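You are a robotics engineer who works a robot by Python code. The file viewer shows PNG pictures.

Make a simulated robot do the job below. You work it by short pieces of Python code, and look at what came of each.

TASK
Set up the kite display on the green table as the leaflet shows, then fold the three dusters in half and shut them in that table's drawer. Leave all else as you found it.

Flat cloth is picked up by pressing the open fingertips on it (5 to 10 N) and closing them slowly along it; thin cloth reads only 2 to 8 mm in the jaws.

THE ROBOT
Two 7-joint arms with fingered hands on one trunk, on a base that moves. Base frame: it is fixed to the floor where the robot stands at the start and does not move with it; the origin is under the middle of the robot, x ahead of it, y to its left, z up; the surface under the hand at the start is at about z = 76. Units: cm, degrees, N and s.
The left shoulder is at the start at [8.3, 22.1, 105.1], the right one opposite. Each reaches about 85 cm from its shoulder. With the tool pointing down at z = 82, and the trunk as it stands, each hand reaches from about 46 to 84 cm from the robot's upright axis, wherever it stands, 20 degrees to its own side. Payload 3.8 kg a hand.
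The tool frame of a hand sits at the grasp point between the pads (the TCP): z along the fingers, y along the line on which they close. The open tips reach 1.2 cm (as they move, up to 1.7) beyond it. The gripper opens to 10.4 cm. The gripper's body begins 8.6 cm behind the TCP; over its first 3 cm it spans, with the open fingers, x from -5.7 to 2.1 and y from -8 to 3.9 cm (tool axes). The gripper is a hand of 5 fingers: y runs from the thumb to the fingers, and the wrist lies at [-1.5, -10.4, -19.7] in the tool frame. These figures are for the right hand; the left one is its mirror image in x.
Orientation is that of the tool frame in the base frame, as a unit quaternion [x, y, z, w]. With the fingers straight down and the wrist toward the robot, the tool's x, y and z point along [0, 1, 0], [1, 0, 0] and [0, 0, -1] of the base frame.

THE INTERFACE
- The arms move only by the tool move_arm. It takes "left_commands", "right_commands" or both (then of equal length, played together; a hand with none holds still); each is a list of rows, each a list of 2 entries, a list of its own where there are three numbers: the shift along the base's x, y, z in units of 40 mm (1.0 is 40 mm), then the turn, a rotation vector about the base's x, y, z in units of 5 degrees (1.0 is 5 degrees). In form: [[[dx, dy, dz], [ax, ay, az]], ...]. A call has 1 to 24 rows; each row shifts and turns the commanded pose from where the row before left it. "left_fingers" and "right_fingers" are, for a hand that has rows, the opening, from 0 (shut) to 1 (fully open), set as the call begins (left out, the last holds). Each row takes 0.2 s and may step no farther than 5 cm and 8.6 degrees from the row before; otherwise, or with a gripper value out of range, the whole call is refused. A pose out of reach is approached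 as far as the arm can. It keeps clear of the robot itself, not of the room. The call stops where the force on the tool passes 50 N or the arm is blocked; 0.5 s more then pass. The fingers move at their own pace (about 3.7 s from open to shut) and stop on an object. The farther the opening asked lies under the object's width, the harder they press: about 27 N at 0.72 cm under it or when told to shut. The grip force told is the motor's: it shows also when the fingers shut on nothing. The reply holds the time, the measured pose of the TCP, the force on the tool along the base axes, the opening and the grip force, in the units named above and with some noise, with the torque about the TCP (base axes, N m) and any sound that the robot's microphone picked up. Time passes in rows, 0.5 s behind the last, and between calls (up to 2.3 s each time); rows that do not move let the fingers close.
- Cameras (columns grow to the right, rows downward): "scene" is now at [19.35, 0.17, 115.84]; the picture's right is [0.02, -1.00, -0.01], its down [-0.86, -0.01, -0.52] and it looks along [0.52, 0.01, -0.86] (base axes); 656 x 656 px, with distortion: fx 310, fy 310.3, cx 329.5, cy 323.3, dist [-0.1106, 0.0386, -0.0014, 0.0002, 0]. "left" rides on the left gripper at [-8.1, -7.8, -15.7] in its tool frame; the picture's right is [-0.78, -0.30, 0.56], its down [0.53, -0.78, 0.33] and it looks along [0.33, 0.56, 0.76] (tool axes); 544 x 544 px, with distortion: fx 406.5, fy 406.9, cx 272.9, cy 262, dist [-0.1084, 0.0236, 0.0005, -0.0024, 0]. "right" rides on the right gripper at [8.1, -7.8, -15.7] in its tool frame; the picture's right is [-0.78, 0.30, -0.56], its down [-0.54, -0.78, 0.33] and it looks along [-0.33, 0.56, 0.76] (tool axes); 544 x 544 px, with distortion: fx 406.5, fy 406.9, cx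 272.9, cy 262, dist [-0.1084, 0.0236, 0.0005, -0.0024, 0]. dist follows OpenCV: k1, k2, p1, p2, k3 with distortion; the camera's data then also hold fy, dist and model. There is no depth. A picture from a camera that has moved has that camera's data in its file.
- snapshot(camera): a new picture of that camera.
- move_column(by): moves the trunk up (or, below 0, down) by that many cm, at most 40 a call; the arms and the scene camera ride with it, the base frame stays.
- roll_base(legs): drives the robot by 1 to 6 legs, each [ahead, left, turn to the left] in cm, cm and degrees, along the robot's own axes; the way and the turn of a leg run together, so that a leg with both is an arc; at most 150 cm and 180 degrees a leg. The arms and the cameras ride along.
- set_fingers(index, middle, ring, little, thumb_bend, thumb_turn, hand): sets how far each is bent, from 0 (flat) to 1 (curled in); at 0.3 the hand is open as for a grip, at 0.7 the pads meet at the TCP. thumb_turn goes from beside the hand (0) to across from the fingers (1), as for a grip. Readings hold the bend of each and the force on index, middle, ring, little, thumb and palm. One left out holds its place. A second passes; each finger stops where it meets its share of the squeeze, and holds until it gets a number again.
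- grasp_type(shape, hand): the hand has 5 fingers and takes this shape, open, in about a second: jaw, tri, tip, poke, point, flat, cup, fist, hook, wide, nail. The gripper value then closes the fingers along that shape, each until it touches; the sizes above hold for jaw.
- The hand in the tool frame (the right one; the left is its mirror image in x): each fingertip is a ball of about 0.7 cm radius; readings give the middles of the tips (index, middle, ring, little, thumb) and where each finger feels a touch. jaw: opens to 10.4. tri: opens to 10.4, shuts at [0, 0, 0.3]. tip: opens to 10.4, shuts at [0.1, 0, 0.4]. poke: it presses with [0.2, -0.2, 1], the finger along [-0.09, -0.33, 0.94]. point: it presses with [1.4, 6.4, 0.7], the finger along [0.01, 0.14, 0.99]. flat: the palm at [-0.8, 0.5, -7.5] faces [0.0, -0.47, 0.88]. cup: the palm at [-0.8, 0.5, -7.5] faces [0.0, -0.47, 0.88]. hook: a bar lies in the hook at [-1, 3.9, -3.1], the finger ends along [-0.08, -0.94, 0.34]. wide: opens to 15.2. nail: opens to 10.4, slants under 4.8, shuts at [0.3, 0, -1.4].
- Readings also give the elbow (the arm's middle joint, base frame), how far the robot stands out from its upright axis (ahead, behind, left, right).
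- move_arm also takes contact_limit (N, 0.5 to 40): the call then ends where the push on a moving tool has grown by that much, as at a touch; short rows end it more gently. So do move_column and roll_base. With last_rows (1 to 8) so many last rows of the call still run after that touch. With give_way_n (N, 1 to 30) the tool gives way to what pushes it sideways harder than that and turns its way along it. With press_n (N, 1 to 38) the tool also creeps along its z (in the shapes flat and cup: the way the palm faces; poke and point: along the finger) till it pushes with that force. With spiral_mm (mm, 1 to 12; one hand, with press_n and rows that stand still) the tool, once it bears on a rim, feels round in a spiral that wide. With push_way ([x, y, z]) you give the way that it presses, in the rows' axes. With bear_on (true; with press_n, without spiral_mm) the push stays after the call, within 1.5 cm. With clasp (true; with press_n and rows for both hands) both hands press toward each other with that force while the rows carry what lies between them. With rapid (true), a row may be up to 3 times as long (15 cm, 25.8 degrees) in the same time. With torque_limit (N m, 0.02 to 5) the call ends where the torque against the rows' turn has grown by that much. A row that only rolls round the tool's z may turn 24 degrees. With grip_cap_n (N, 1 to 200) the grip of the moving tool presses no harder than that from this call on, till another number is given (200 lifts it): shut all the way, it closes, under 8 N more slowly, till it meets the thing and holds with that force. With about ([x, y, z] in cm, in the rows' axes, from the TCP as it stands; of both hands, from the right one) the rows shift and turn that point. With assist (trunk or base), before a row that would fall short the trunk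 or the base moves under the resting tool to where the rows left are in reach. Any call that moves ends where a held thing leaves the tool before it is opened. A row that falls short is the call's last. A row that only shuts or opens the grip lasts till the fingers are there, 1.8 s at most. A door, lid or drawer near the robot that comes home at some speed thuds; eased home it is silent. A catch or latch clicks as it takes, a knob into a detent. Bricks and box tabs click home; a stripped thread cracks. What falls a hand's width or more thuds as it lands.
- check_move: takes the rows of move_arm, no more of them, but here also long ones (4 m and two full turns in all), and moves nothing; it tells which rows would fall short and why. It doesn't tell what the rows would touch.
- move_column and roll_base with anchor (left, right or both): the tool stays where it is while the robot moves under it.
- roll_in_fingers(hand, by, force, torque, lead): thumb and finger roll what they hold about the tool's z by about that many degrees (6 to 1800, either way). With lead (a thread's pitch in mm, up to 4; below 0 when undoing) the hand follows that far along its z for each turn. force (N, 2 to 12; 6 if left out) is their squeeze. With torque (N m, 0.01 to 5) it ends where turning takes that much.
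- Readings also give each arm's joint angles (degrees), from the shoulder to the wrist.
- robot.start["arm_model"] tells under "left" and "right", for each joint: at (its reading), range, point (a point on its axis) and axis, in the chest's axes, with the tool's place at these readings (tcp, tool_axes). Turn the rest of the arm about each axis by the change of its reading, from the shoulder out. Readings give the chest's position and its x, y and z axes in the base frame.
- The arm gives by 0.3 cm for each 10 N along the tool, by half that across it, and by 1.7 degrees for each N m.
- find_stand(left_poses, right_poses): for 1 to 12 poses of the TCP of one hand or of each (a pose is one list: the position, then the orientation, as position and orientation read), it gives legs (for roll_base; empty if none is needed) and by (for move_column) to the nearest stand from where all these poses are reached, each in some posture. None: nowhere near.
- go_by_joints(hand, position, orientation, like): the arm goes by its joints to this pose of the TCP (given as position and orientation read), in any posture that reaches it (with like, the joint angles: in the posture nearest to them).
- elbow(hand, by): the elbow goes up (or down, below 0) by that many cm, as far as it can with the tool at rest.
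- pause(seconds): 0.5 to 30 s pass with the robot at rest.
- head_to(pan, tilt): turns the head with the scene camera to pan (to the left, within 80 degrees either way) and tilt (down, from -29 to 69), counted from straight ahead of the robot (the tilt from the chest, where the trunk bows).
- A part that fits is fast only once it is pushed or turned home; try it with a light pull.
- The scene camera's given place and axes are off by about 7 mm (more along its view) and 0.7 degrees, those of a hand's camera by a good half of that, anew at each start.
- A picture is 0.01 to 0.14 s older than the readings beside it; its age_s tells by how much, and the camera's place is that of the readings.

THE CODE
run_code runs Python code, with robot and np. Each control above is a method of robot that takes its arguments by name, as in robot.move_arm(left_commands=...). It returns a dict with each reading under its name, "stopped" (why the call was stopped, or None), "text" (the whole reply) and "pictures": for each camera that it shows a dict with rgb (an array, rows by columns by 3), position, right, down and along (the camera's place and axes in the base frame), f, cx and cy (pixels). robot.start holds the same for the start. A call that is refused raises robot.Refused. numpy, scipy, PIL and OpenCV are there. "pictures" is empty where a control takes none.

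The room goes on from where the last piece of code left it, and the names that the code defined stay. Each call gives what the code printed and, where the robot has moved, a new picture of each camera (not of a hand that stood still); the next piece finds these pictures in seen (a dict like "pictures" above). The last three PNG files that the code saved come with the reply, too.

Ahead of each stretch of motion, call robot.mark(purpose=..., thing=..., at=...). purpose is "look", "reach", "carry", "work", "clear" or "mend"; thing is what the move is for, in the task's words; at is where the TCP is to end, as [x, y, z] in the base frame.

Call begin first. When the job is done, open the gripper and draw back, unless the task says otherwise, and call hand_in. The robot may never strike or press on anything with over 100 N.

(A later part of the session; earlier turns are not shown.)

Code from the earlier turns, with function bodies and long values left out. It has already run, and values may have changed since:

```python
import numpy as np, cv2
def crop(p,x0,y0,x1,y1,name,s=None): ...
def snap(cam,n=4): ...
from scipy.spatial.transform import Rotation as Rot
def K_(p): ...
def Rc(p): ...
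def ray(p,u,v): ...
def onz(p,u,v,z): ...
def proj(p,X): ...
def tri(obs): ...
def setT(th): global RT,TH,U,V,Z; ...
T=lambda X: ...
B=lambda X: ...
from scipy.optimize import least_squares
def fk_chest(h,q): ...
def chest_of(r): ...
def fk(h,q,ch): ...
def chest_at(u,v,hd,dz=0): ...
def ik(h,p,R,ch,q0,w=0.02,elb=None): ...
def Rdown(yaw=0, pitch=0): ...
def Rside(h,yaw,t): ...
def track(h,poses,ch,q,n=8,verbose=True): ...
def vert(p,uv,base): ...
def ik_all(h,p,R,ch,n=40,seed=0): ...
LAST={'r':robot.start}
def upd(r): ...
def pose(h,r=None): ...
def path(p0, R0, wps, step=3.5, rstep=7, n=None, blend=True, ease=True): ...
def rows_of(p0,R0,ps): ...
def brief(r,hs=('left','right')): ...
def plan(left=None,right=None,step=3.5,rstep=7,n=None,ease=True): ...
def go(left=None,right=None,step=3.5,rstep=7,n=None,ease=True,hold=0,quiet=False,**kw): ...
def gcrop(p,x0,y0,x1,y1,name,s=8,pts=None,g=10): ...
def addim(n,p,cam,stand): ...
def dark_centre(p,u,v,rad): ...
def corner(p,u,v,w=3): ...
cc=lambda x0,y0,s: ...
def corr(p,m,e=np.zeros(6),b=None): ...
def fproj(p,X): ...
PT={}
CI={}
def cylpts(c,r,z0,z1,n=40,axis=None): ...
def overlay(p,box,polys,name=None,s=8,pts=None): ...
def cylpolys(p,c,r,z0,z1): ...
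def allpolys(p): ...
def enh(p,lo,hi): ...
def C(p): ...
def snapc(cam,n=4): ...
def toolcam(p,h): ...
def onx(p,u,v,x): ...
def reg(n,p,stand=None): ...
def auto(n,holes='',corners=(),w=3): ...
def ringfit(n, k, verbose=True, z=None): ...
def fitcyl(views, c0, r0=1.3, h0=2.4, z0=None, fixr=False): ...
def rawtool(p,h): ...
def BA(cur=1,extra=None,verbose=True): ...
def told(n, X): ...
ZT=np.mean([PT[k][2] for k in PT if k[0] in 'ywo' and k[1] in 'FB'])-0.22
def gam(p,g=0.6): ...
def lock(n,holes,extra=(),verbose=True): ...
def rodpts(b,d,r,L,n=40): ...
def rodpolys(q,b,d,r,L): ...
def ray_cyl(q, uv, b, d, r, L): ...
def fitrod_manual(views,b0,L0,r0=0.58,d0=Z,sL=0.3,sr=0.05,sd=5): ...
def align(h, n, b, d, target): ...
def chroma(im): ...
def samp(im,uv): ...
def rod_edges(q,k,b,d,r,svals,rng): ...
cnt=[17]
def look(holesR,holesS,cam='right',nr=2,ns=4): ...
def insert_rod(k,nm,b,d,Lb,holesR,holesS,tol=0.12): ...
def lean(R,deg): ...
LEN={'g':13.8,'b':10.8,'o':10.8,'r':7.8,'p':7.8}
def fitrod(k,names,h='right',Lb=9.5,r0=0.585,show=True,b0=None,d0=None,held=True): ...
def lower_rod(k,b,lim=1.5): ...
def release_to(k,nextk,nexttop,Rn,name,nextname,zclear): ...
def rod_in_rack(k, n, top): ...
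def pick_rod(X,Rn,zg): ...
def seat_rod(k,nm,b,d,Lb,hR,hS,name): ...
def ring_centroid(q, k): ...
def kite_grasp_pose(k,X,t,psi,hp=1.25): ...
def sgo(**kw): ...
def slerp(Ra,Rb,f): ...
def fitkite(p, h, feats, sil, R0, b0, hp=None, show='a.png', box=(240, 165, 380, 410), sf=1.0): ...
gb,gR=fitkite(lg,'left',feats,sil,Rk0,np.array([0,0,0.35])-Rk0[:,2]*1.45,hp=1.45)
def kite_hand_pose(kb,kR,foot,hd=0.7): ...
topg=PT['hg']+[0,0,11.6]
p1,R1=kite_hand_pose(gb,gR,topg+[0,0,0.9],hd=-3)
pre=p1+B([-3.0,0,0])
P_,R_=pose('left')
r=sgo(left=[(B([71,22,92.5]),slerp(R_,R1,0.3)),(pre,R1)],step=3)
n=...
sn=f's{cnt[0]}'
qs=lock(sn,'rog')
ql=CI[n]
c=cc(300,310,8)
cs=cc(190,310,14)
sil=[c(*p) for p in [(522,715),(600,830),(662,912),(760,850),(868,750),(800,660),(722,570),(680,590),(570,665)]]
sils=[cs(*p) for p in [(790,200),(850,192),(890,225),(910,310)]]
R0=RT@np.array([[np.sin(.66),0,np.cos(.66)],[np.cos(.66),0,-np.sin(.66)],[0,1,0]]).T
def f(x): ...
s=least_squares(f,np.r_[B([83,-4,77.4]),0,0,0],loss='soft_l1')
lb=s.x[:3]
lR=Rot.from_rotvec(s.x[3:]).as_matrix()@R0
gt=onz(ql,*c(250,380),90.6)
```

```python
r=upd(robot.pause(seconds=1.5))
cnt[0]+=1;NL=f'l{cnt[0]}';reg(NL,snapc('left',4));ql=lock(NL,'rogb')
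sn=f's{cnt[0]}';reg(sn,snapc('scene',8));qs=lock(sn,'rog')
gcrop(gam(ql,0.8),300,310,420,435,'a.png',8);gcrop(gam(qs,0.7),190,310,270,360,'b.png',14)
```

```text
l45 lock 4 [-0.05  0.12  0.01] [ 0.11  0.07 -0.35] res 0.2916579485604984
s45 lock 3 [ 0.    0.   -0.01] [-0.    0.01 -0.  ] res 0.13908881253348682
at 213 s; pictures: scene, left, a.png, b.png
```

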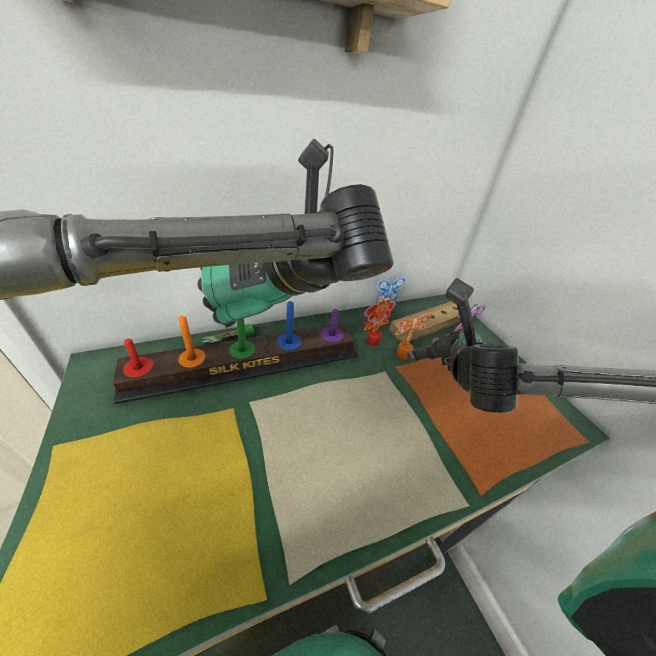

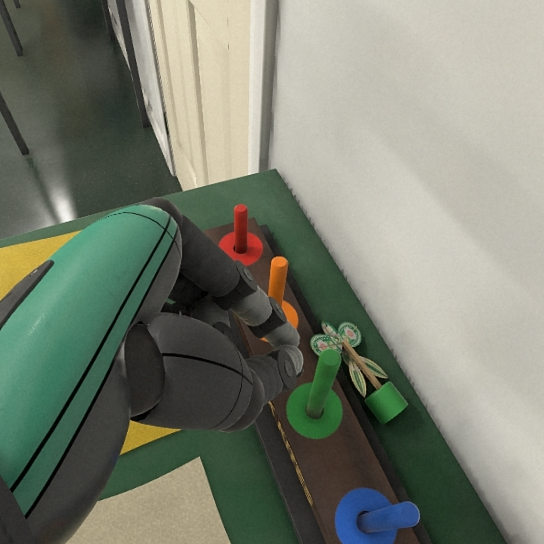

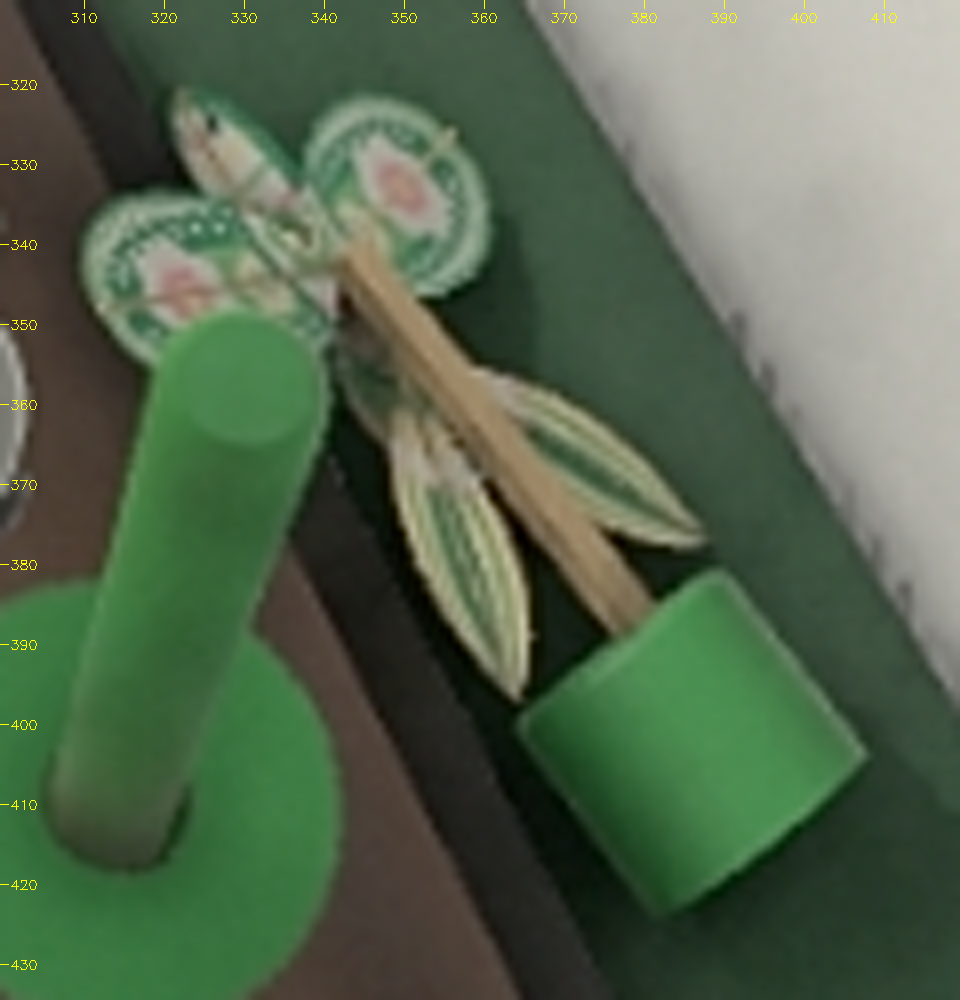

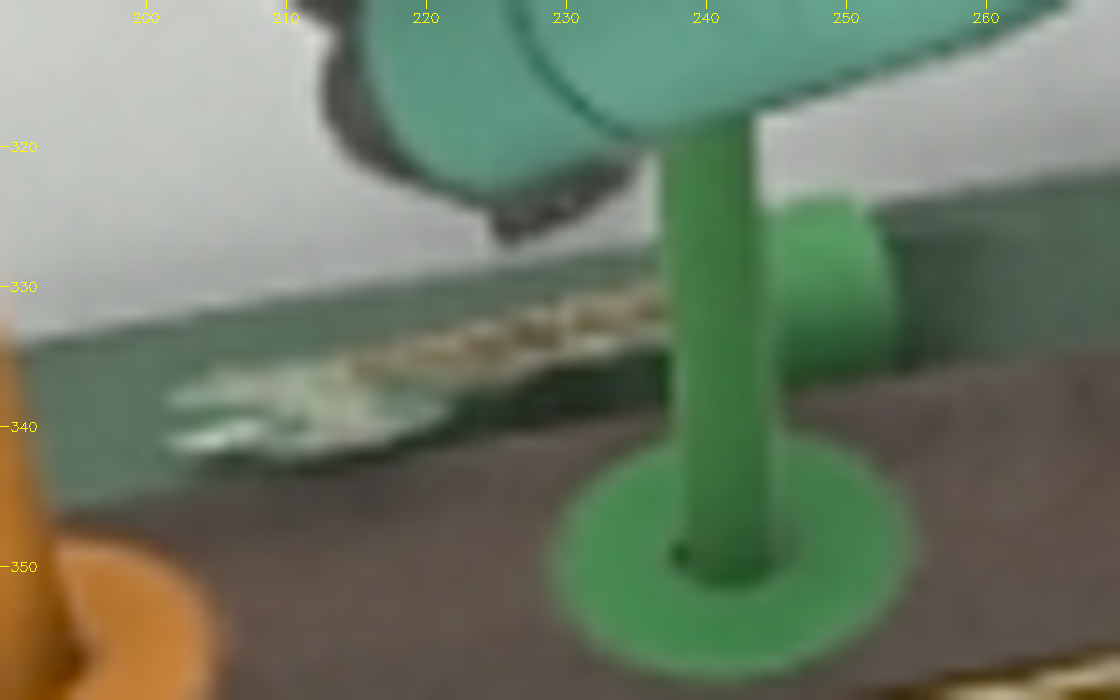

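```python
def hand_caps(h,o,shape='tip'):
    # capsules (a,b,r) in the tool frame; o = half distance between tip centres
    k=(o-2.0)
    xs=[0.0] if shape=='tip' else [0.87,-0.87]
    cp=[]
    for x in xs:
        mx=1.0 if x>=0 else -1.0
        J=[(mx,2.4,-8),(0.5*x+0.5*mx,2.9+0.42*k,-3.6),(0.75*x+0.25*mx,2.5+0.68*k,-1.4),(x,o,0.37)]
        cp+=[(J[0],J[1],1.0),(J[1],J[2],.85),(J[2],J[3],.72)]
    cur=[[(-2.8,2.2,-8),(-2.7,1.9,-4),(-2.6,-0.6,-3.8)],[(-4.4,1.5,-8.5),(-4.1,1.1,-4.9),(-3.9,-0.9,-4.4)]]
    if shape=='tip': cur.append([(-1,2.7,-7.5),(-1,2.8,-3.3),(-0.9,0,-3.1)])
    for J in cur: cp+=[(J[0],J[1],.9),(J[1],J[2],.8)]
    J=[(0.2,-3.4,-9.8),(0,-3.6-0.38*k,-5.3),(0,-2.8-0.76*k,-2.0),(0,-o,0.3)]
    cp+=[(J[0],(0.1,-3.5-0.3*k,-6.5),1.75),(J[1],J[2],1.05),(J[2],J[3],.85)]
    for y,z in [(2.2,-8.3),(0,-9.4),(-2.2,-10.8),(-4.3,-12)]: cp.append(((-4.1,y,z),(0.7,y,z),1.6))
    cp+=[((-1.5,-6.2,-14.4),(-1.5,-8.6,-17.5),3.8),((-1.5,-10.4,-19.7),(-1.5,-10.5,-19.8),5.8),((1.5,-7.3,-15.8),(8.6,-8.6,-16.8),0.9),((8.6,-8.6,-16.8),(8.6,-8.6,-16.9),2.6)]
    P=[];Rr=[]
    for a,b,r in cp:
        a=np.array(a,float);b=np.array(b,float);m=max(2,int(np.linalg.norm(b-a)/0.6)+1)
        P+=list(a+(b-a)*np.linspace(0,1,m)[:,None]);Rr+=[r]*m
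    P=np.array(P)
    if h=='left': P[:,0]*=-1
    return P,np.array(Rr)
def segd(X,a,b):
    a=np.array(a,float);b=np.array(b,float);t=np.clip((X-a)@(b-a)/((b-a)@(b-a)),0,1);return np.linalg.norm(X-a-t[:,None]*(b-a),axis=1)
def boxd(X,lo,hi):
    q=np.maximum(np.array(lo)-X,X-np.array(hi));return np.linalg.norm(np.maximum(q,0),axis=1)+np.minimum(q.max(1),0)
def clear(h,p,R,o,pull,shape='tip',green=True):
    P,Rr=HC[(h,o,shape)] if (h,o,shape) in HC else HC.setdefault((h,o,shape),hand_caps(h,o,shape))
    X=T(p+P@R.T);D={}
    D['wall']=(86.7-0.024*(X[:,1]+1)-X[:,0]-Rr).min();D['table']=(X[:,2]-ZT-Rr).min()
    D['stand']=min((boxd(X,[74.1-pull,-23.3,75],[79.6-pull,17.3,79.05])-Rr).min(),(boxd(X,[72.4-pull,-24,75],[81.3-pull,18,76.55])-Rr).min())
    for k in 'rogbp':
        if k=='g' and not green: continue
        a=T(PT['h'+k])-[pull,0,0];b=a+[0,0,LEN[k]-2.2-0.3]
        if k=='g': b=b+[-0.85,-0.25,0]
        D[k]=(segd(X,a,b)-Rr-0.585).min()
    return D
HC={}
sm=B([83.2,-4.4,77.35])
def Rg1(yaw,pit,ln): return lean(Rdown(yaw,pit),ln)
for h in ['right','left']:
  for green in [True,False]:
    for pull in [0,2,3,4.5]:
        best=[]
        for pit in range(0,36,5):
            for ln in range(-50,51,5):
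                R=Rg1(6,pit,ln);p=sm-R[:,2]*0.33;D=clear(h,p,R,2.5,pull,green=green);tb_=D.pop('table')
                best.append((min(min(D.values()),tb_+0.6),pit,ln,min(D,key=D.get)))
        best.sort(reverse=True);print(h,'green rod' if green else 'no rod',pull,[(round(b[0],1),)+b[1:] for b in best[:5]])
```

```text
right green rod 0 [(np.float64(-0.5), 0, -10, 'wall'), (np.float64(-0.5), 0, -15, 'b'), (np.float64(-0.5), 0, -5, 'wall'), (np.float64(-0.5), 0, 0, 'wall'), (np.float64(-0.6), 0, -40, 'stand')]
right green rod 2 [(np.float64(0.3), 10, -5, 'wall'), (np.float64(0.2), 10, 35, 'wall'), (np.float64(-0.1), 5, -10, 'wall'), (np.float64(-0.1), 5, -5, 'wall'), (np.float64(-0.2), 5, 30, 'wall')]
right green rod 3 [(np.float64(0.3), 10, -5, 'wall'), (np.float64(0.1), 25, 45, 'g'), (np.float64(0.1), 10, 35, 'o'), (np.float64(-0.0), 20, 40, 'g'), (np.float64(-0.1), 5, -40, 'b')]
right green rod 4.5 [(np.float64(0.3), 10, -5, 'wall'), (np.float64(0.1), 30, 50, 'g'), (np.float64(0.1), 10, 0, 'g'), (np.float64(-0.0), 10, -10, 'b'), (np.float64(-0.1), 5, -35, 'wall')]
right no rod 0 [(np.float64(-0.5), 0, -10, 'wall'), (np.float64(-0.5), 0, -15, 'b'), (np.float64(-0.5), 0, -5, 'wall'), (np.float64(-0.5), 0, 0, 'wall'), (np.float64(-0.6), 0, 5, 'wall')]
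right no rod 2 [(np.float64(0.4), 15, 0, 'wall'), (np.float64(0.4), 15, 5, 'wall'), (np.float64(0.4), 15, 10, 'wall'), (np.float64(0.4), 15, 15, 'wall'), (np.float64(0.4), 15, 20, 'wall')]
right no rod 3 [(np.float64(0.5), 20, 25, 'wall'), (np.float64(0.5), 20, 30, 'wall'), (np.float64(0.5), 20, 35, 'wall'), (np.float64(0.5), 25, 40, 'stand'), (np.float64(0.5), 20, 20, 'wall')]
right no rod 4.5 [(np.float64(0.5), 25, 40, 'wall'), (np.float64(0.5), 20, 25, 'wall'), (np.float64(0.5), 20, 30, 'wall'), (np.float64(0.5), 20, 35, 'wall'), (np.float64(0.5), 20, 20, 'wall')]
left green rod 0 [(np.float64(-0.5), 0, -20, 'wall'), (np.float64(-0.5), 0, -15, 'wall'), (np.float64(-0.5), 0, -25, 'stand'), (np.float64(-0.6), 0, 20, 'wall'), (np.float64(-0.6), 0, 25, 'wall')]
left green rod 2 [(np.float64(0.2), 15, 25, 'o'), (np.float64(-0.1), 20, 30, 'o'), (np.float64(-0.2), 5, -20, 'wall'), (np.float64(-0.2), 25, 30, 'g'), (np.float64(-0.2), 5, -15, 'wall')]
left green rod 3 [(np.float64(0.1), 30, 40, 'o'), (np.float64(0.0), 30, 35, 'g'), (np.float64(0.0), 25, 30, 'g'), (np.float64(-0.1), 15, 25, 'o'), (np.float64(-0.1), 10, -15, 'g')]
left green rod 4.5 [(np.float64(0.2), 30, 35, 'o'), (np.float64(0.2), 10, -15, 'wall'), (np.float64(0.2), 35, 40, 'g'), (np.float64(0.2), 10, -20, 'b'), (np.float64(0.1), 10, 20, 'wall')]
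left no rod 0 [(np.float64(-0.5), 0, -20, 'wall'), (np.float64(-0.5), 0, -15, 'wall'), (np.float64(-0.5), 0, -25, 'stand'), (np.float64(-0.5), 0, -10, 'wall'), (np.float64(-0.6), 0, -5, 'wall')]
left no rod 2 [(np.float64(0.4), 15, -15, 'wall'), (np.float64(0.4), 15, -10, 'wall'), (np.float64(0.4), 15, -5, 'wall'), (np.float64(0.4), 15, 0, 'wall'), (np.float64(0.4), 15, 5, 'wall')]
left no rod 3 [(np.float64(0.5), 20, 25, 'o'), (np.float64(0.5), 20, 20, 'wall'), (np.float64(0.4), 15, -15, 'wall'), (np.float64(0.4), 15, -10, 'wall'), (np.float64(0.4), 15, -5, 'wall')]
left no rod 4.5 [(np.float64(0.5), 20, 20, 'wall'), (np.float64(0.4), 15, -15, 'wall'), (np.float64(0.4), 15, -10, 'wall'), (np.float64(0.4), 15, -5, 'wall'), (np.float64(0.4), 15, 0, 'wall')]
at 213 s; pictures: none, as the robot has not moved
```

```python
parkL=B([62,34,91]);RparkL=Rdown(0)
robot.mark(purpose="clear",thing="green kite",at=parkL.tolist())
P_,R_=pose('left')
r=sgo(left=[(B([71,6,95]),slerp(R_,RparkL,0.2)),(B([67,22,94]),slerp(R_,RparkL,0.65)),(parkL,RparkL)],step=3.4,rstep=7.5,left_fingers=0.8,grip_cap_n=200)
hook=B([81.9,-8.2,78.4]);Rhk=Rdown(0)
print({k:round(v,1) for k,v in clear('right',hook,Rhk,0.4,0,'tri').items()})
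robot.mark(purpose="mend",thing="stand, to get at the green kite",at=hook.tolist())
P_,R_=pose('right')
if r:
    r=sgo(right=[(P_+B([0,0,4]),R_),(B([68.5,-32,89]),slerp(R_,Rhk,0.15)),(B([71,-22,93]),slerp(R_,Rhk,0.7)),(B([78,-10,93.5]),Rhk),(hook+[0,0,11],Rhk)],step=3.4,rstep=7.5,right_fingers=0.0,grip_cap_n=6)
```

```text
t 216.6 stopped: None
  * left joints allow a turn about the tool's z of [210.0, -140.0]
  left T [61.92 34.02 91.03] F(T) [-0.19  0.07  0.1 ] M [0.0, -0.02, 0.0] w 8.63 g 0.1 ff [0.0, 0.0, 0.0, 0.1, 0.0, 0.1] 
     q [126.2, 87.8, -100.9, 133.0, 71.9, -69.8, 45.7] elb [ 25.45  55.32 106.31]
{'wall': np.float64(1.2), 'table': np.float64(1.3), 'stand': np.float64(0.4), 'r': np.float64(14.5), 'o': np.float64(6.8), 'g': np.float64(2.4), 'b': np.float64(1.0), 'p': np.float64(7.3)}
t 220.5 stopped: None
  * right joints allow a turn about the tool's z of [110.0, -110.0]
  right T [81.88 -8.2  89.42] F(T) [-0.32  0.02 -0.1 ] M [0.02, -0.05, -0.01] w 0.0 g 2.9 ff [0.0, 0.0, 0.0, 0.0, 0.1, 0.1] 
     q [82.7, 35.9, -54.3, 93.2, 44.5, -87.4, 46.2] elb [ 50.07 -31.98  97.61]
at 220 s; pictures: scene, right, left
```

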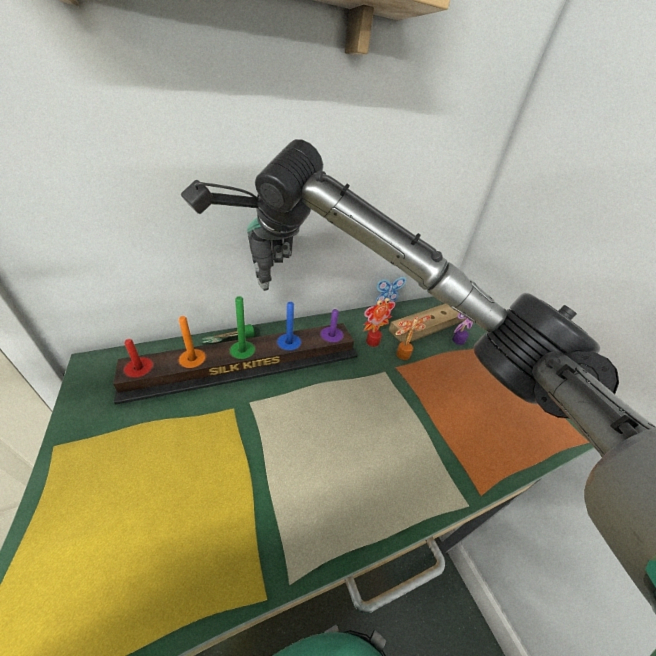

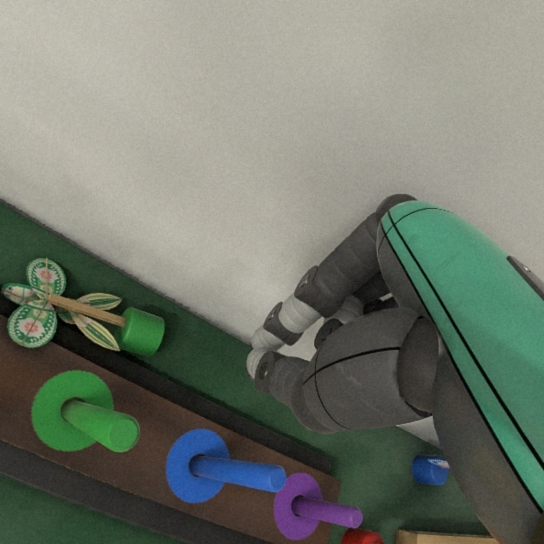

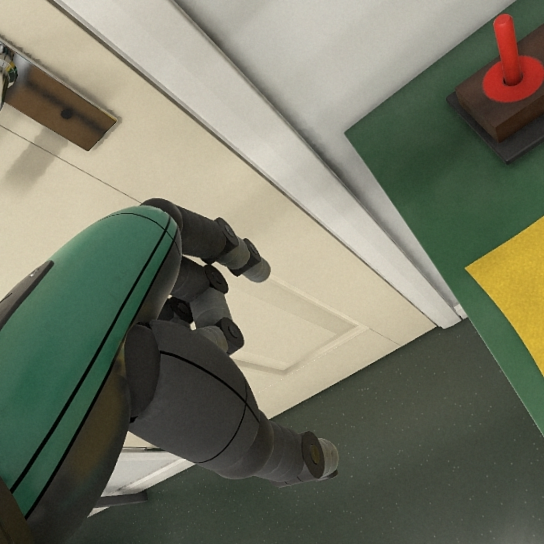

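```python
s=robot.snapshot(camera='scene'); r=robot.snapshot(camera='right')
from PIL import Image
Image.fromarray(s['pictures']['scene']['rgb']).resize((1312,1312),Image.LANCZOS).save('s.png')
Image.fromarray(r['pictures']['right']['rgb']).resize((1088,1088),Image.LANCZOS).save('r.png')
print(s['text'])
```

```text
taken
at 220 s; pictures: s.png, r.png
```

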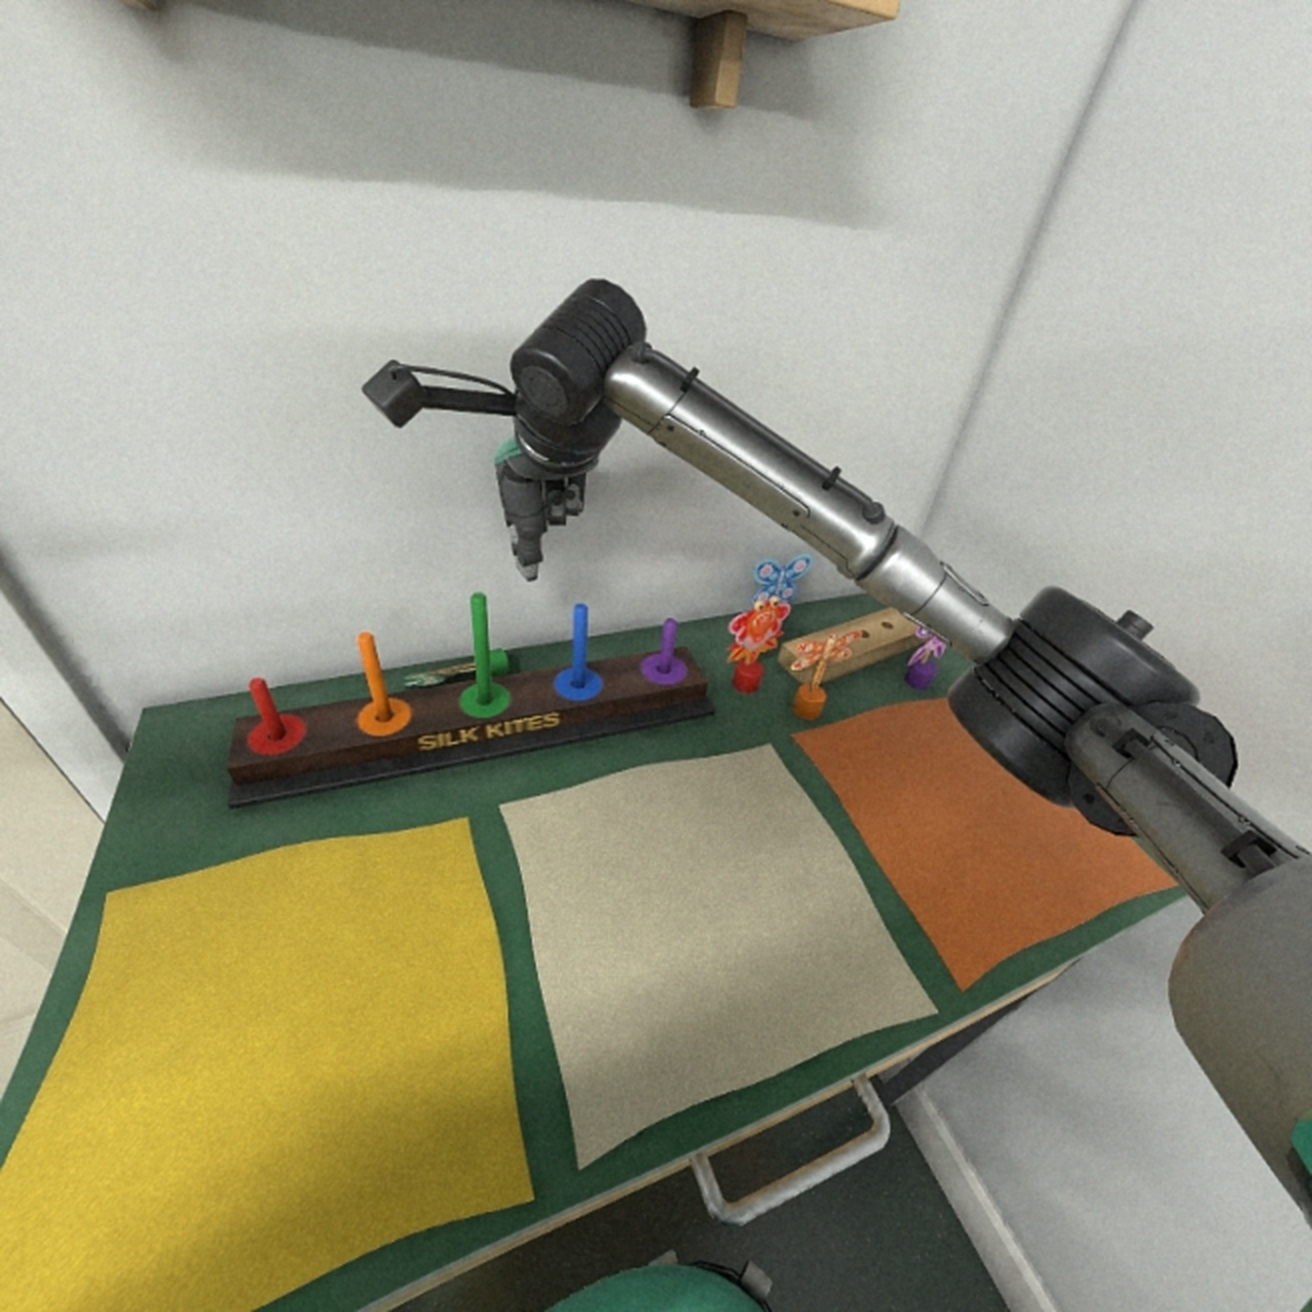

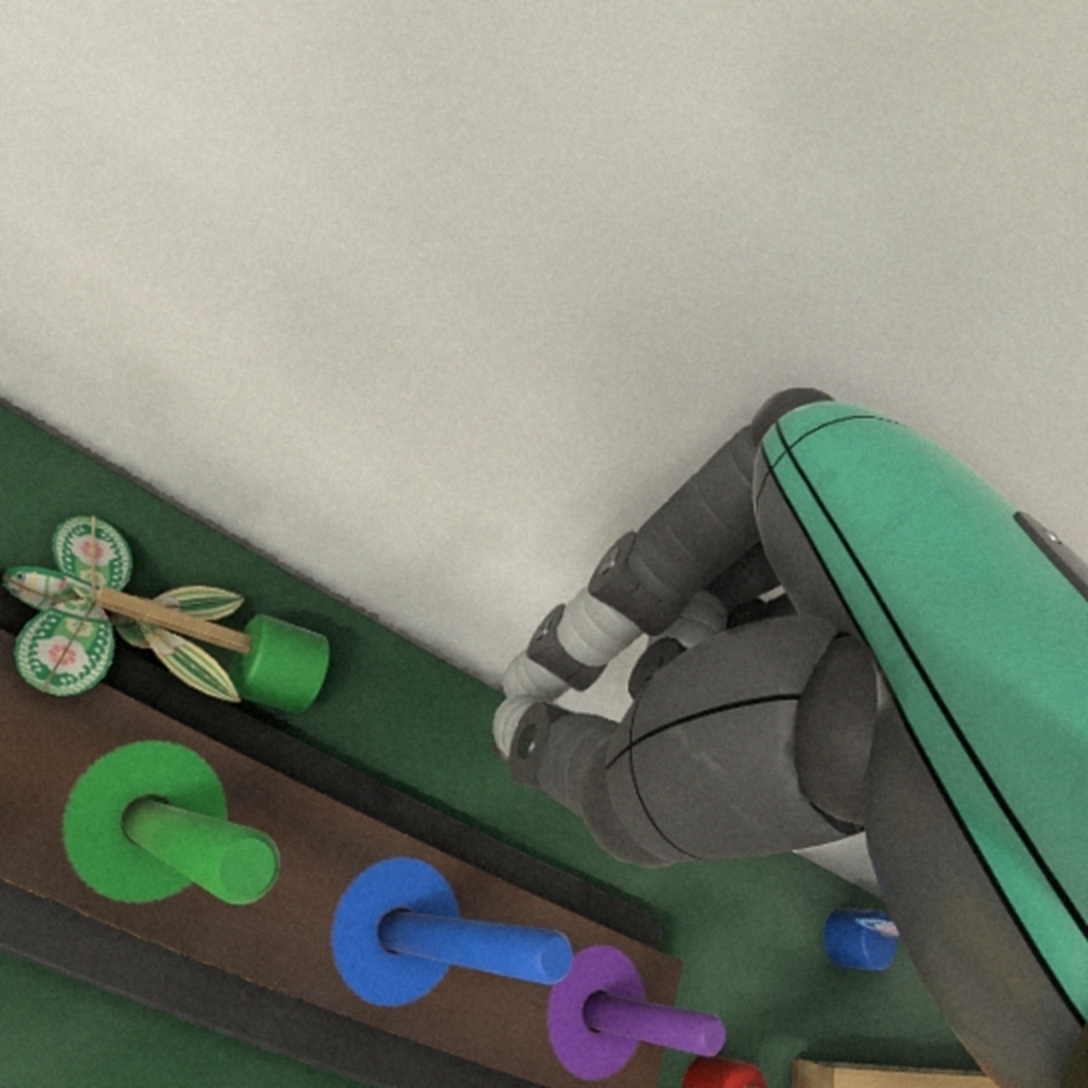

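```python
robot.mark(purpose='mend',thing='stand',at=[float(x) for x in B([79.0,-8.2,78.4])])
r=sgo(right=[(hook,Rhk)],step=2.0,contact_limit=5)
```

```text
t 225.4 stopped: None
  * right joints allow a turn about the tool's z of [100.0, -110.0]
  right T [81.92 -8.18 78.38] F(T) [ 1.41 -0.23  1.4 ] M [-0.03, 0.01, 0.0] w 0.0 g 2.7 ff [0.1, 0.1, 0.0, 0.0, 0.0, 0.0] 
     q [73.0, 37.2, -59.1, 92.3, 37.2, -76.0, 50.2] elb [ 48.12 -32.51  93.51]
at 226 s; pictures: scene, right
```

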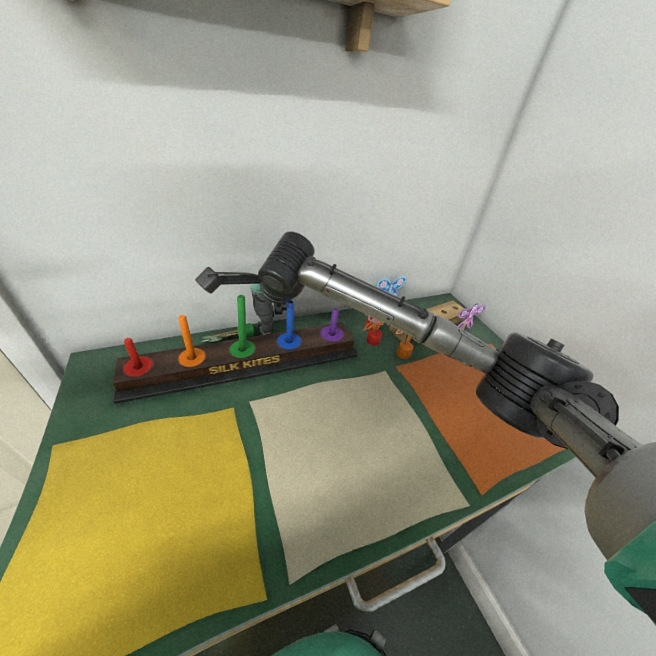

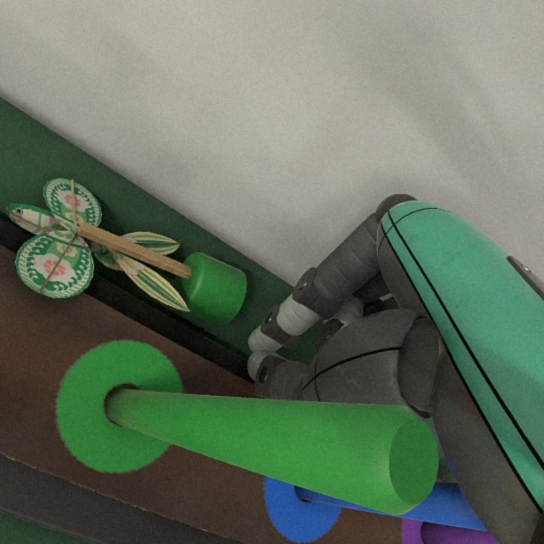

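```python
r=sgo(right=[(B([78.5,-8.2,78.4]),Rhk)],n=10,contact_limit=15)
```

```text
t 227.9 stopped: None
  * right_touch [None, None, None, None, [-0.05, -0.2, -0.22]]
  * right joints allow a turn about the tool's z of [130.0, -130.0]
  right T [78.9  -8.28 78.68] F(T) [10.16  0.41  5.3 ] M [-0.03, 0.05, 0.01] w 0.77 g 6.0 ff [0.0, 0.0, 0.1, 0.0, 14.6, 0.0] 
     q [71.0, 41.5, -59.5, 101.1, 36.5, -77.9, 54.5] elb [ 46.86 -34.36  93.5 ]
at 228 s; pictures: scene, right
```

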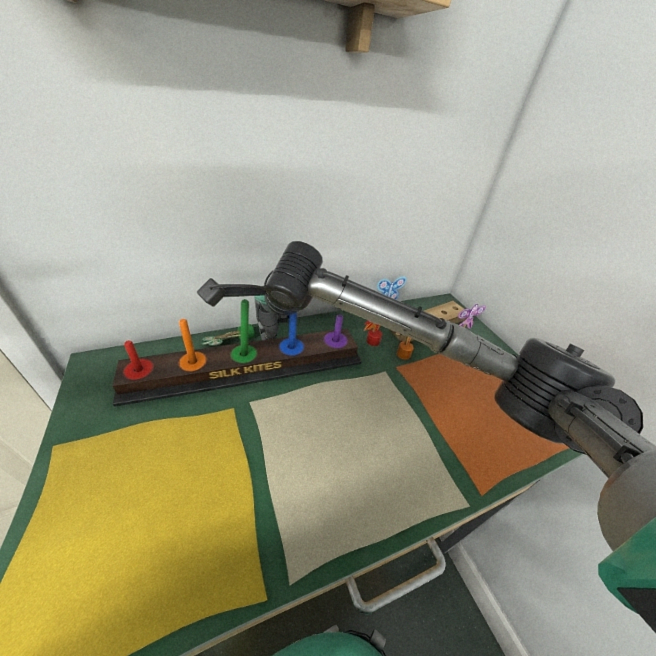

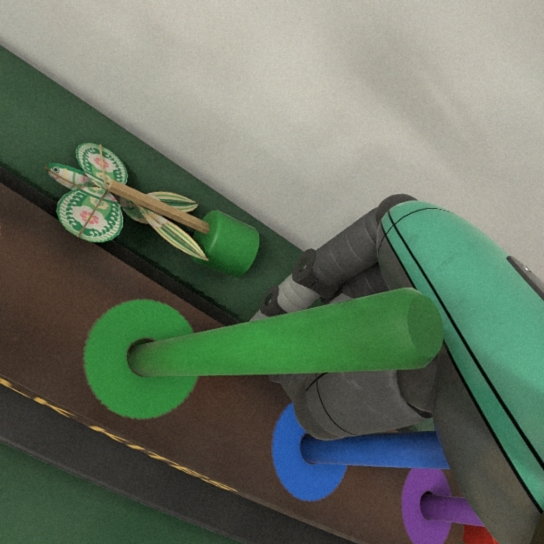

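```python
cnt[0]+=1
a=f'r{cnt[0]}';s=f's{cnt[0]}'
reg(a,snapc('right',3));reg(s,snapc('scene',6))
print(a,s)
gcrop(CI[s],100,280,420,420,'s.png',s=5,g=20,pts=fproj(CI[s],np.array([PT['h'+k] for k in 'rogbp'])))
gcrop(CI[a],0,100,544,544,'r.png',s=2,g=20,pts=fproj(CI[a],np.array([PT['h'+k] for k in 'gbp'])))
```

```text
r46 s46
at 231 s; pictures: s.png, r.png
```

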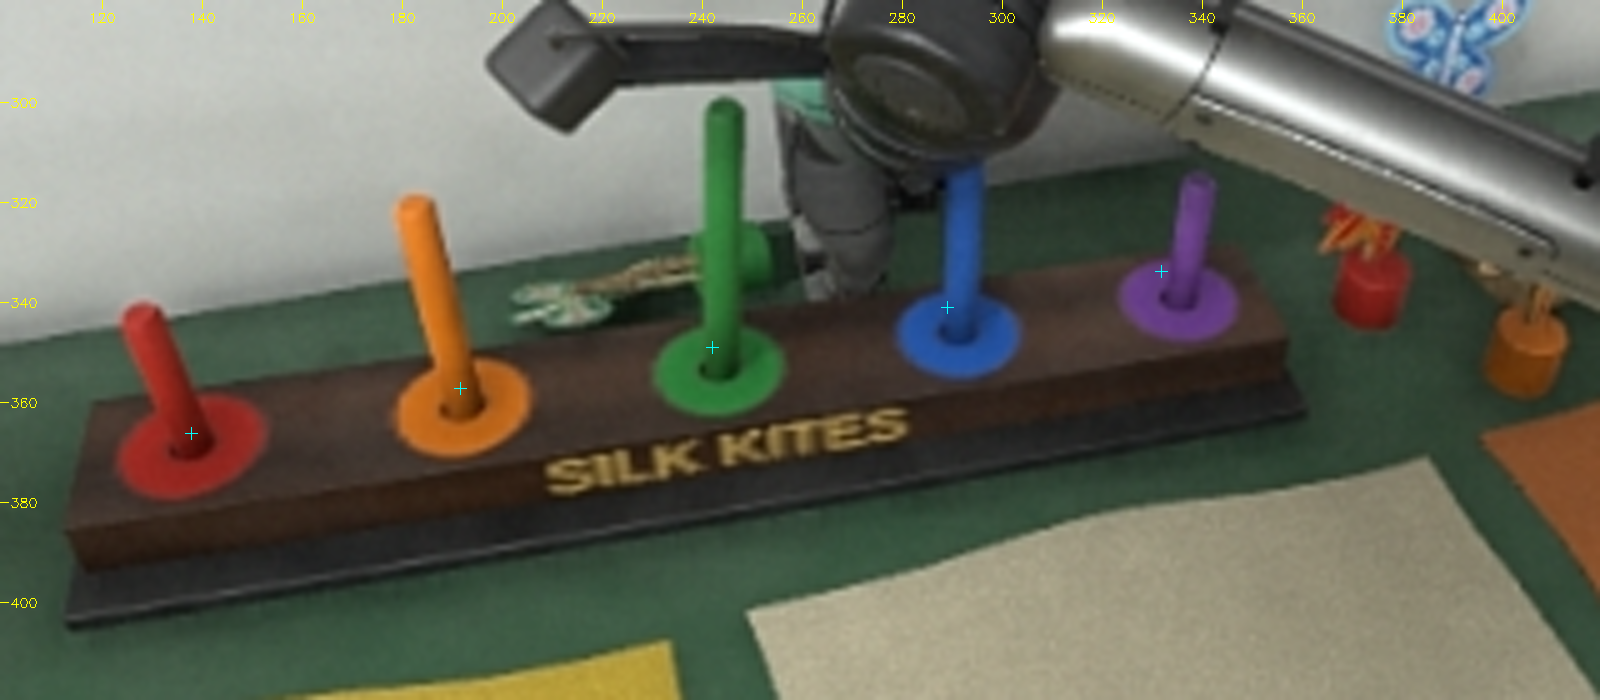

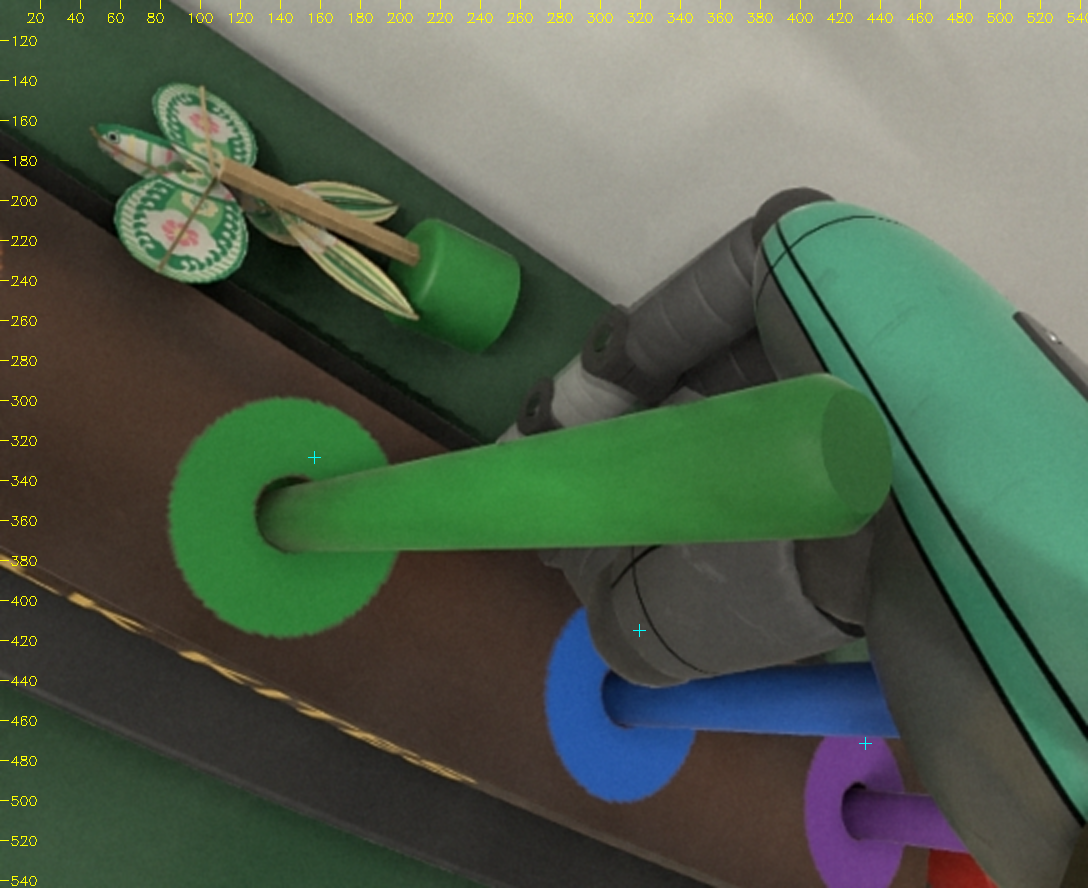

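```python
S=CI['s46'];Rr_=CI['r46']
old={k:PT['h'+k].copy() for k in 'rogbp'}
px={'r':(138,368.7),'o':(192,361),'g':(243.5,353.5),'b':(291,346),'p':(335,339.3)}
for k in 'rogbp':
    X=onz(S,*px[k],79.05);print(k,T(X),T(X-old[k]))
for k,p in {'g':(143.5,358),'b':(313,450),'p':(428,506)}.items():
    X=onz(Rr_,*p,79.05);print(k,T(X),T(X-old[k]))
r=robot.snapshot(camera='right');print({k:v for k,v in LAST['r'].items() if k.startswith('right')})
```

```text
r [76.18 13.88 79.05] [-0.59 -0.08 -0.  ]
o [75.91  5.45 79.05] [-0.9  -0.03 -0.  ]
g [75.65 -3.07 79.05] [-1.19 -0.07 -0.  ]
b [ 75.51 -11.51  79.05] [-1.35 -0.03 -0.  ]
p [ 75.28 -19.97  79.05] [-1.62 -0.02 -0.  ]
g [75.59 -3.07 79.05] [-1.25 -0.07 -0.  ]
b [ 75.29 -11.6   79.05] [-1.58 -0.12 -0.  ]
p [ 75.11 -19.9   79.05] [-1.79  0.04 -0.  ]
{'right_position': [76.45, 21.21, 78.68], 'right_orientation': [0.564, 0.826, 0.005, 0.002], 'right_ft_force': [9.3, 4.1, 5.3], 'right_moment': [-0.03, 0.05, 0.01], 'right_gripper_width': 0.77, 'right_grasp_force': 6.0, 'right_shape': 'tip', 'right_bend': [0.69, 1.0, 1.0, 1.0, 0.65, 1.0], 'right_finger forces': [0.0, 0.0, 0.1, 0.0, 14.6, 0.0], 'right_fingertips': [[0.6, 0.76, 0.38], [-0.93, -0.12, -5.88], [-2.47, -0.38, -6.62], [-3.74, -0.51, -7.12], [-0.24, 0.28, -0.42]], 'right_touch': [None, None, None, None, [-0.05, -0.2, -0.22]], 'right_joint angles': [71.0, 41.5, -59.5, 101.1, 36.5, -77.9, 54.5], 'right_elbow': [56.19, -14.8, 93.5], "right joints allow a turn about the tool's z of": [130.0, -130.0]}
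at 231 s; pictures: none, as the robot has not moved
```

```python
gcrop(gam(Rr_,0.7),30,130,280,290,'r.png',s=6,g=10)
gcrop(gam(S,0.7),190,310,280,360,'s.png',s=16,g=5)
```

```text
at 231 s; pictures: r.png, s.png
```

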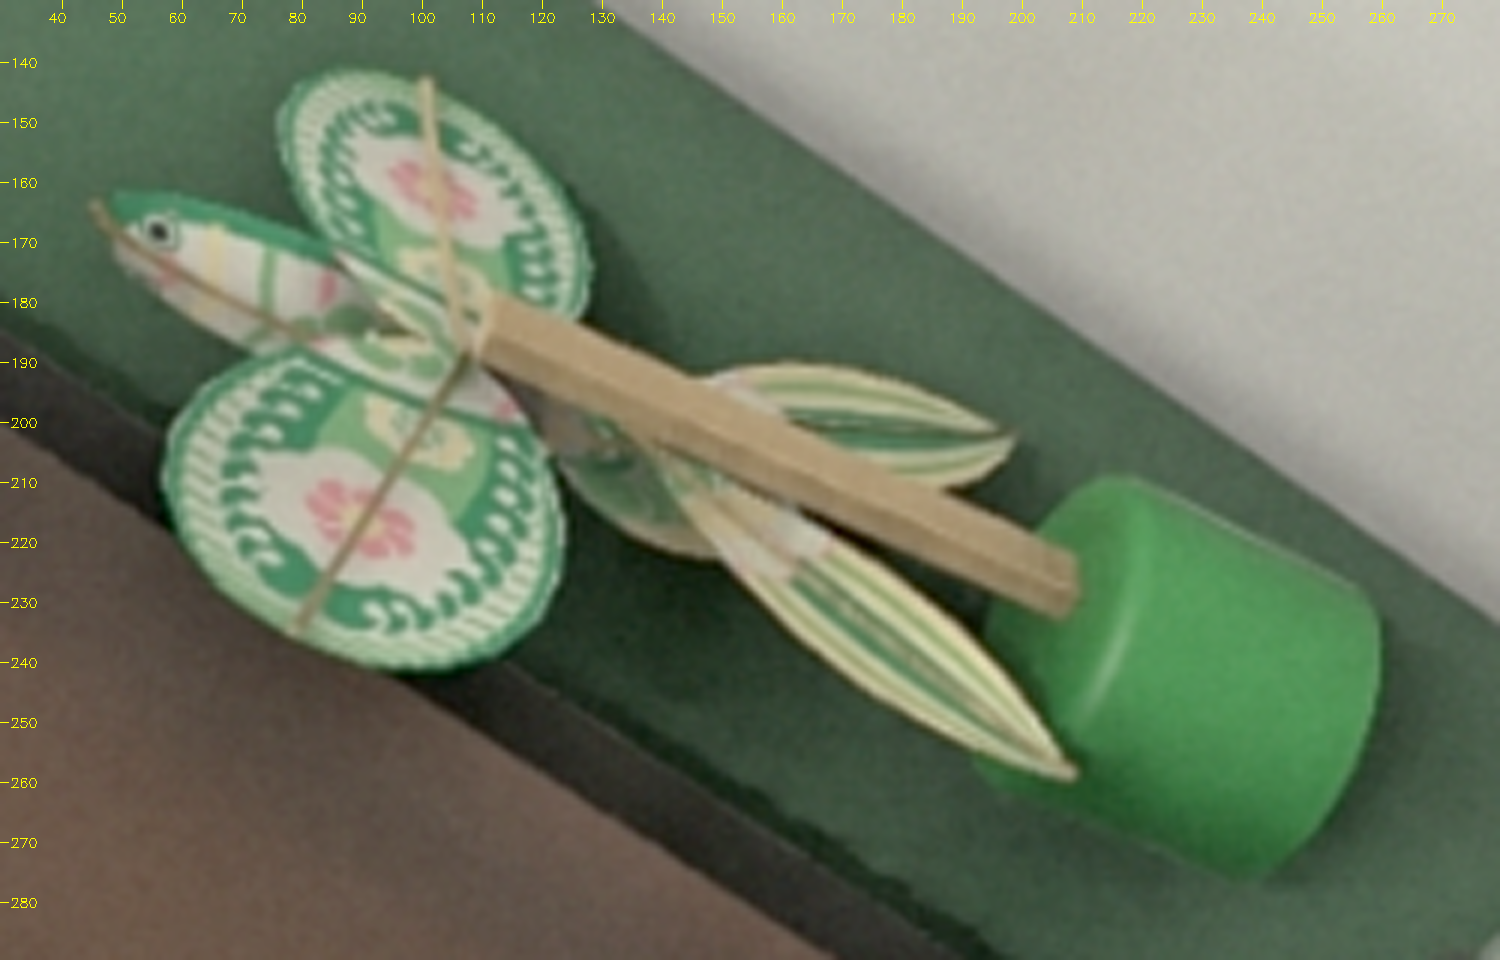

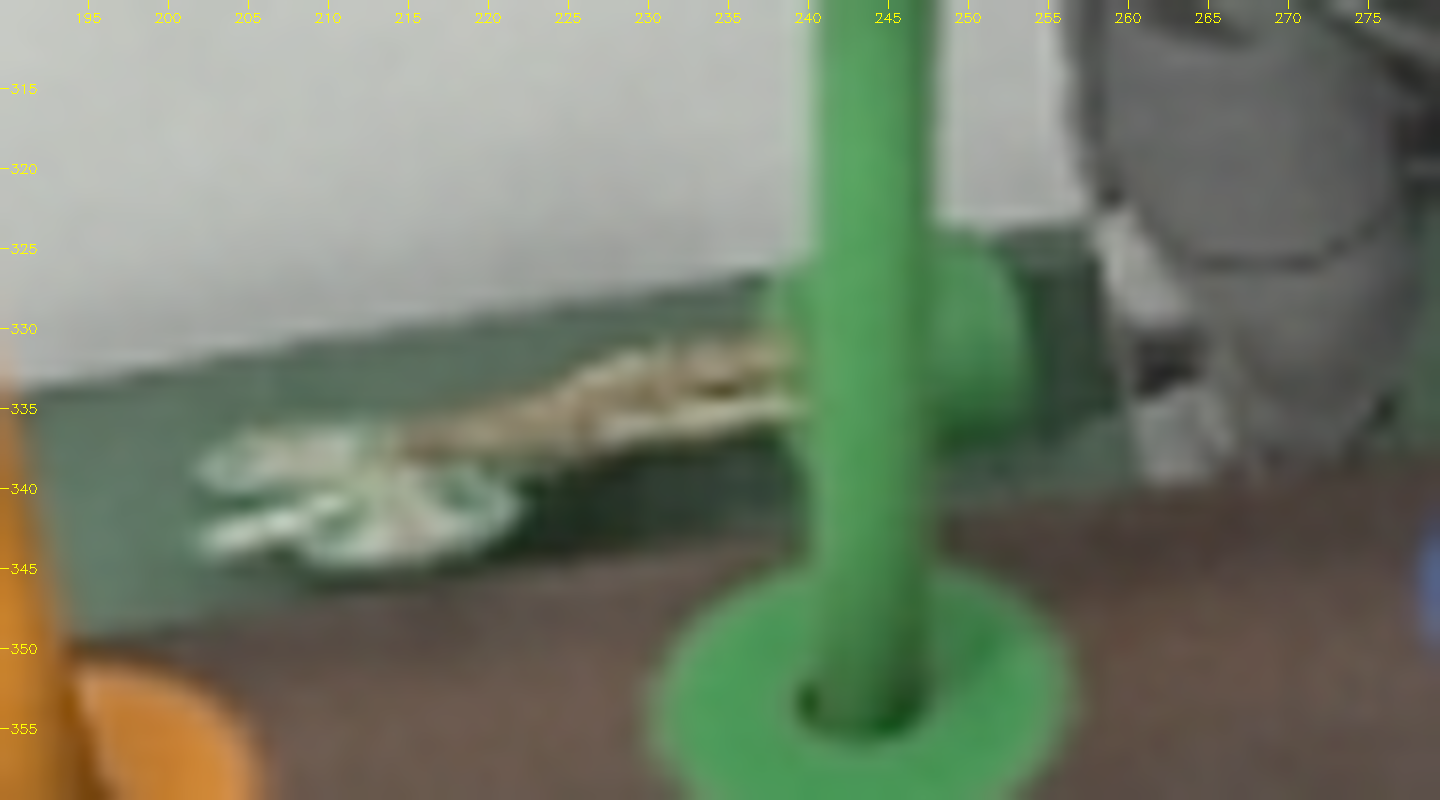

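```python
c=cc(30,130,6)
sil=[c(*p) for p in [(1120,475),(1200,503),(1300,552),(1365,592),(1382,650),(1365,740),(1310,835),(1250,878),(1150,850),(1060,815),(985,780),(990,640),(1030,535),(1075,490)]]
fl=[c(432,190),c(360,520)]
def fit_lying(q,sil,fl,x0=None):
    def un(x):
        b=B(x[:3]);R=RT@Rot.from_euler('zxz',[x[5],x[4],x[3]],degrees=True).as_matrix();return b,R
    def f(x):
        b,R=un(x);d=R[:,2]
        low=min(b[2],b[2]+2.2*d[2])-1.4*np.sqrt(1-d[2]**2)
        F=np.array([[x[6],-2.29,7.85],[x[6],2.29,7.85]])
        return np.r_[ray_cyl(q,sil,b,d,1.4,2.2)/0.03,(fproj(q,b+F@R.T)-np.array(fl)).ravel()/1.0,(low-ZT)/0.1,x[6]/0.3]
    best=None
    for ro in [-120,-90,-60,60,90,120]:
        s=least_squares(f,[83.3,-5.6,77.4,8,-90,ro,0],loss='soft_l1')
        if best is None or s.cost<best.cost: best=s
        print(ro,s.cost.round(1),s.x)
    b,R=un(best.x);return b,R,best
b,Rk,sb=fit_lying(Rr_,sil,fl)
print(T(b),T(Rk[:,2]),T(Rk[:,0]),sb.fun.round(1))
overlay(gam(Rr_,0.7),(30,130,280,290),rodpolys(Rr_,b,Rk[:,2],1.4,2.2),'r.png',6,pts=b+np.array([[0,-2.29,7.85],[0,2.29,7.85],[0,0,10.1]])@Rk.T)
overlay(gam(S,0.7),(190,310,280,360),rodpolys(S,b,Rk[:,2],1.4,2.2),'s.png',16,pts=b+np.array([[0,-2.29,7.85],[0,2.29,7.85],[0,0,10.1]])@Rk.T);
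```

```text
-120 193.7 [  83.3    -5.49   77.51   17.97  -85.24 -127.59   -8.48]
-90 22.3 [ 83.17  -5.45  77.73  17.03 -88.32   2.73   0.11]
-60 22.3 [ 83.17  -5.45  77.73  17.03 -88.32   2.73   0.11]
60 63.6 [ 83.32  -5.49  77.5   17.94 -85.86  48.97   4.01]
90 7.1 [ 83.29  -5.51  77.44  15.99 -83.39 118.01  -0.01]
120 7.1 [ 83.29  -5.51  77.44  15.99 -83.39 118.01  -0.01]
[83.29 -5.51 77.44] [-0.27  0.95  0.12] [-0.48 -0.03 -0.88] [-0.4  0.9  0.8  0.   0.3  0.2  0.2  0.5  0.5  0.4  0.5 -0.1  2.8  1.6
 -3.4 -0.6  0.1  0.1  1.  -0. ]
at 231 s; pictures: r.png, s.png
```

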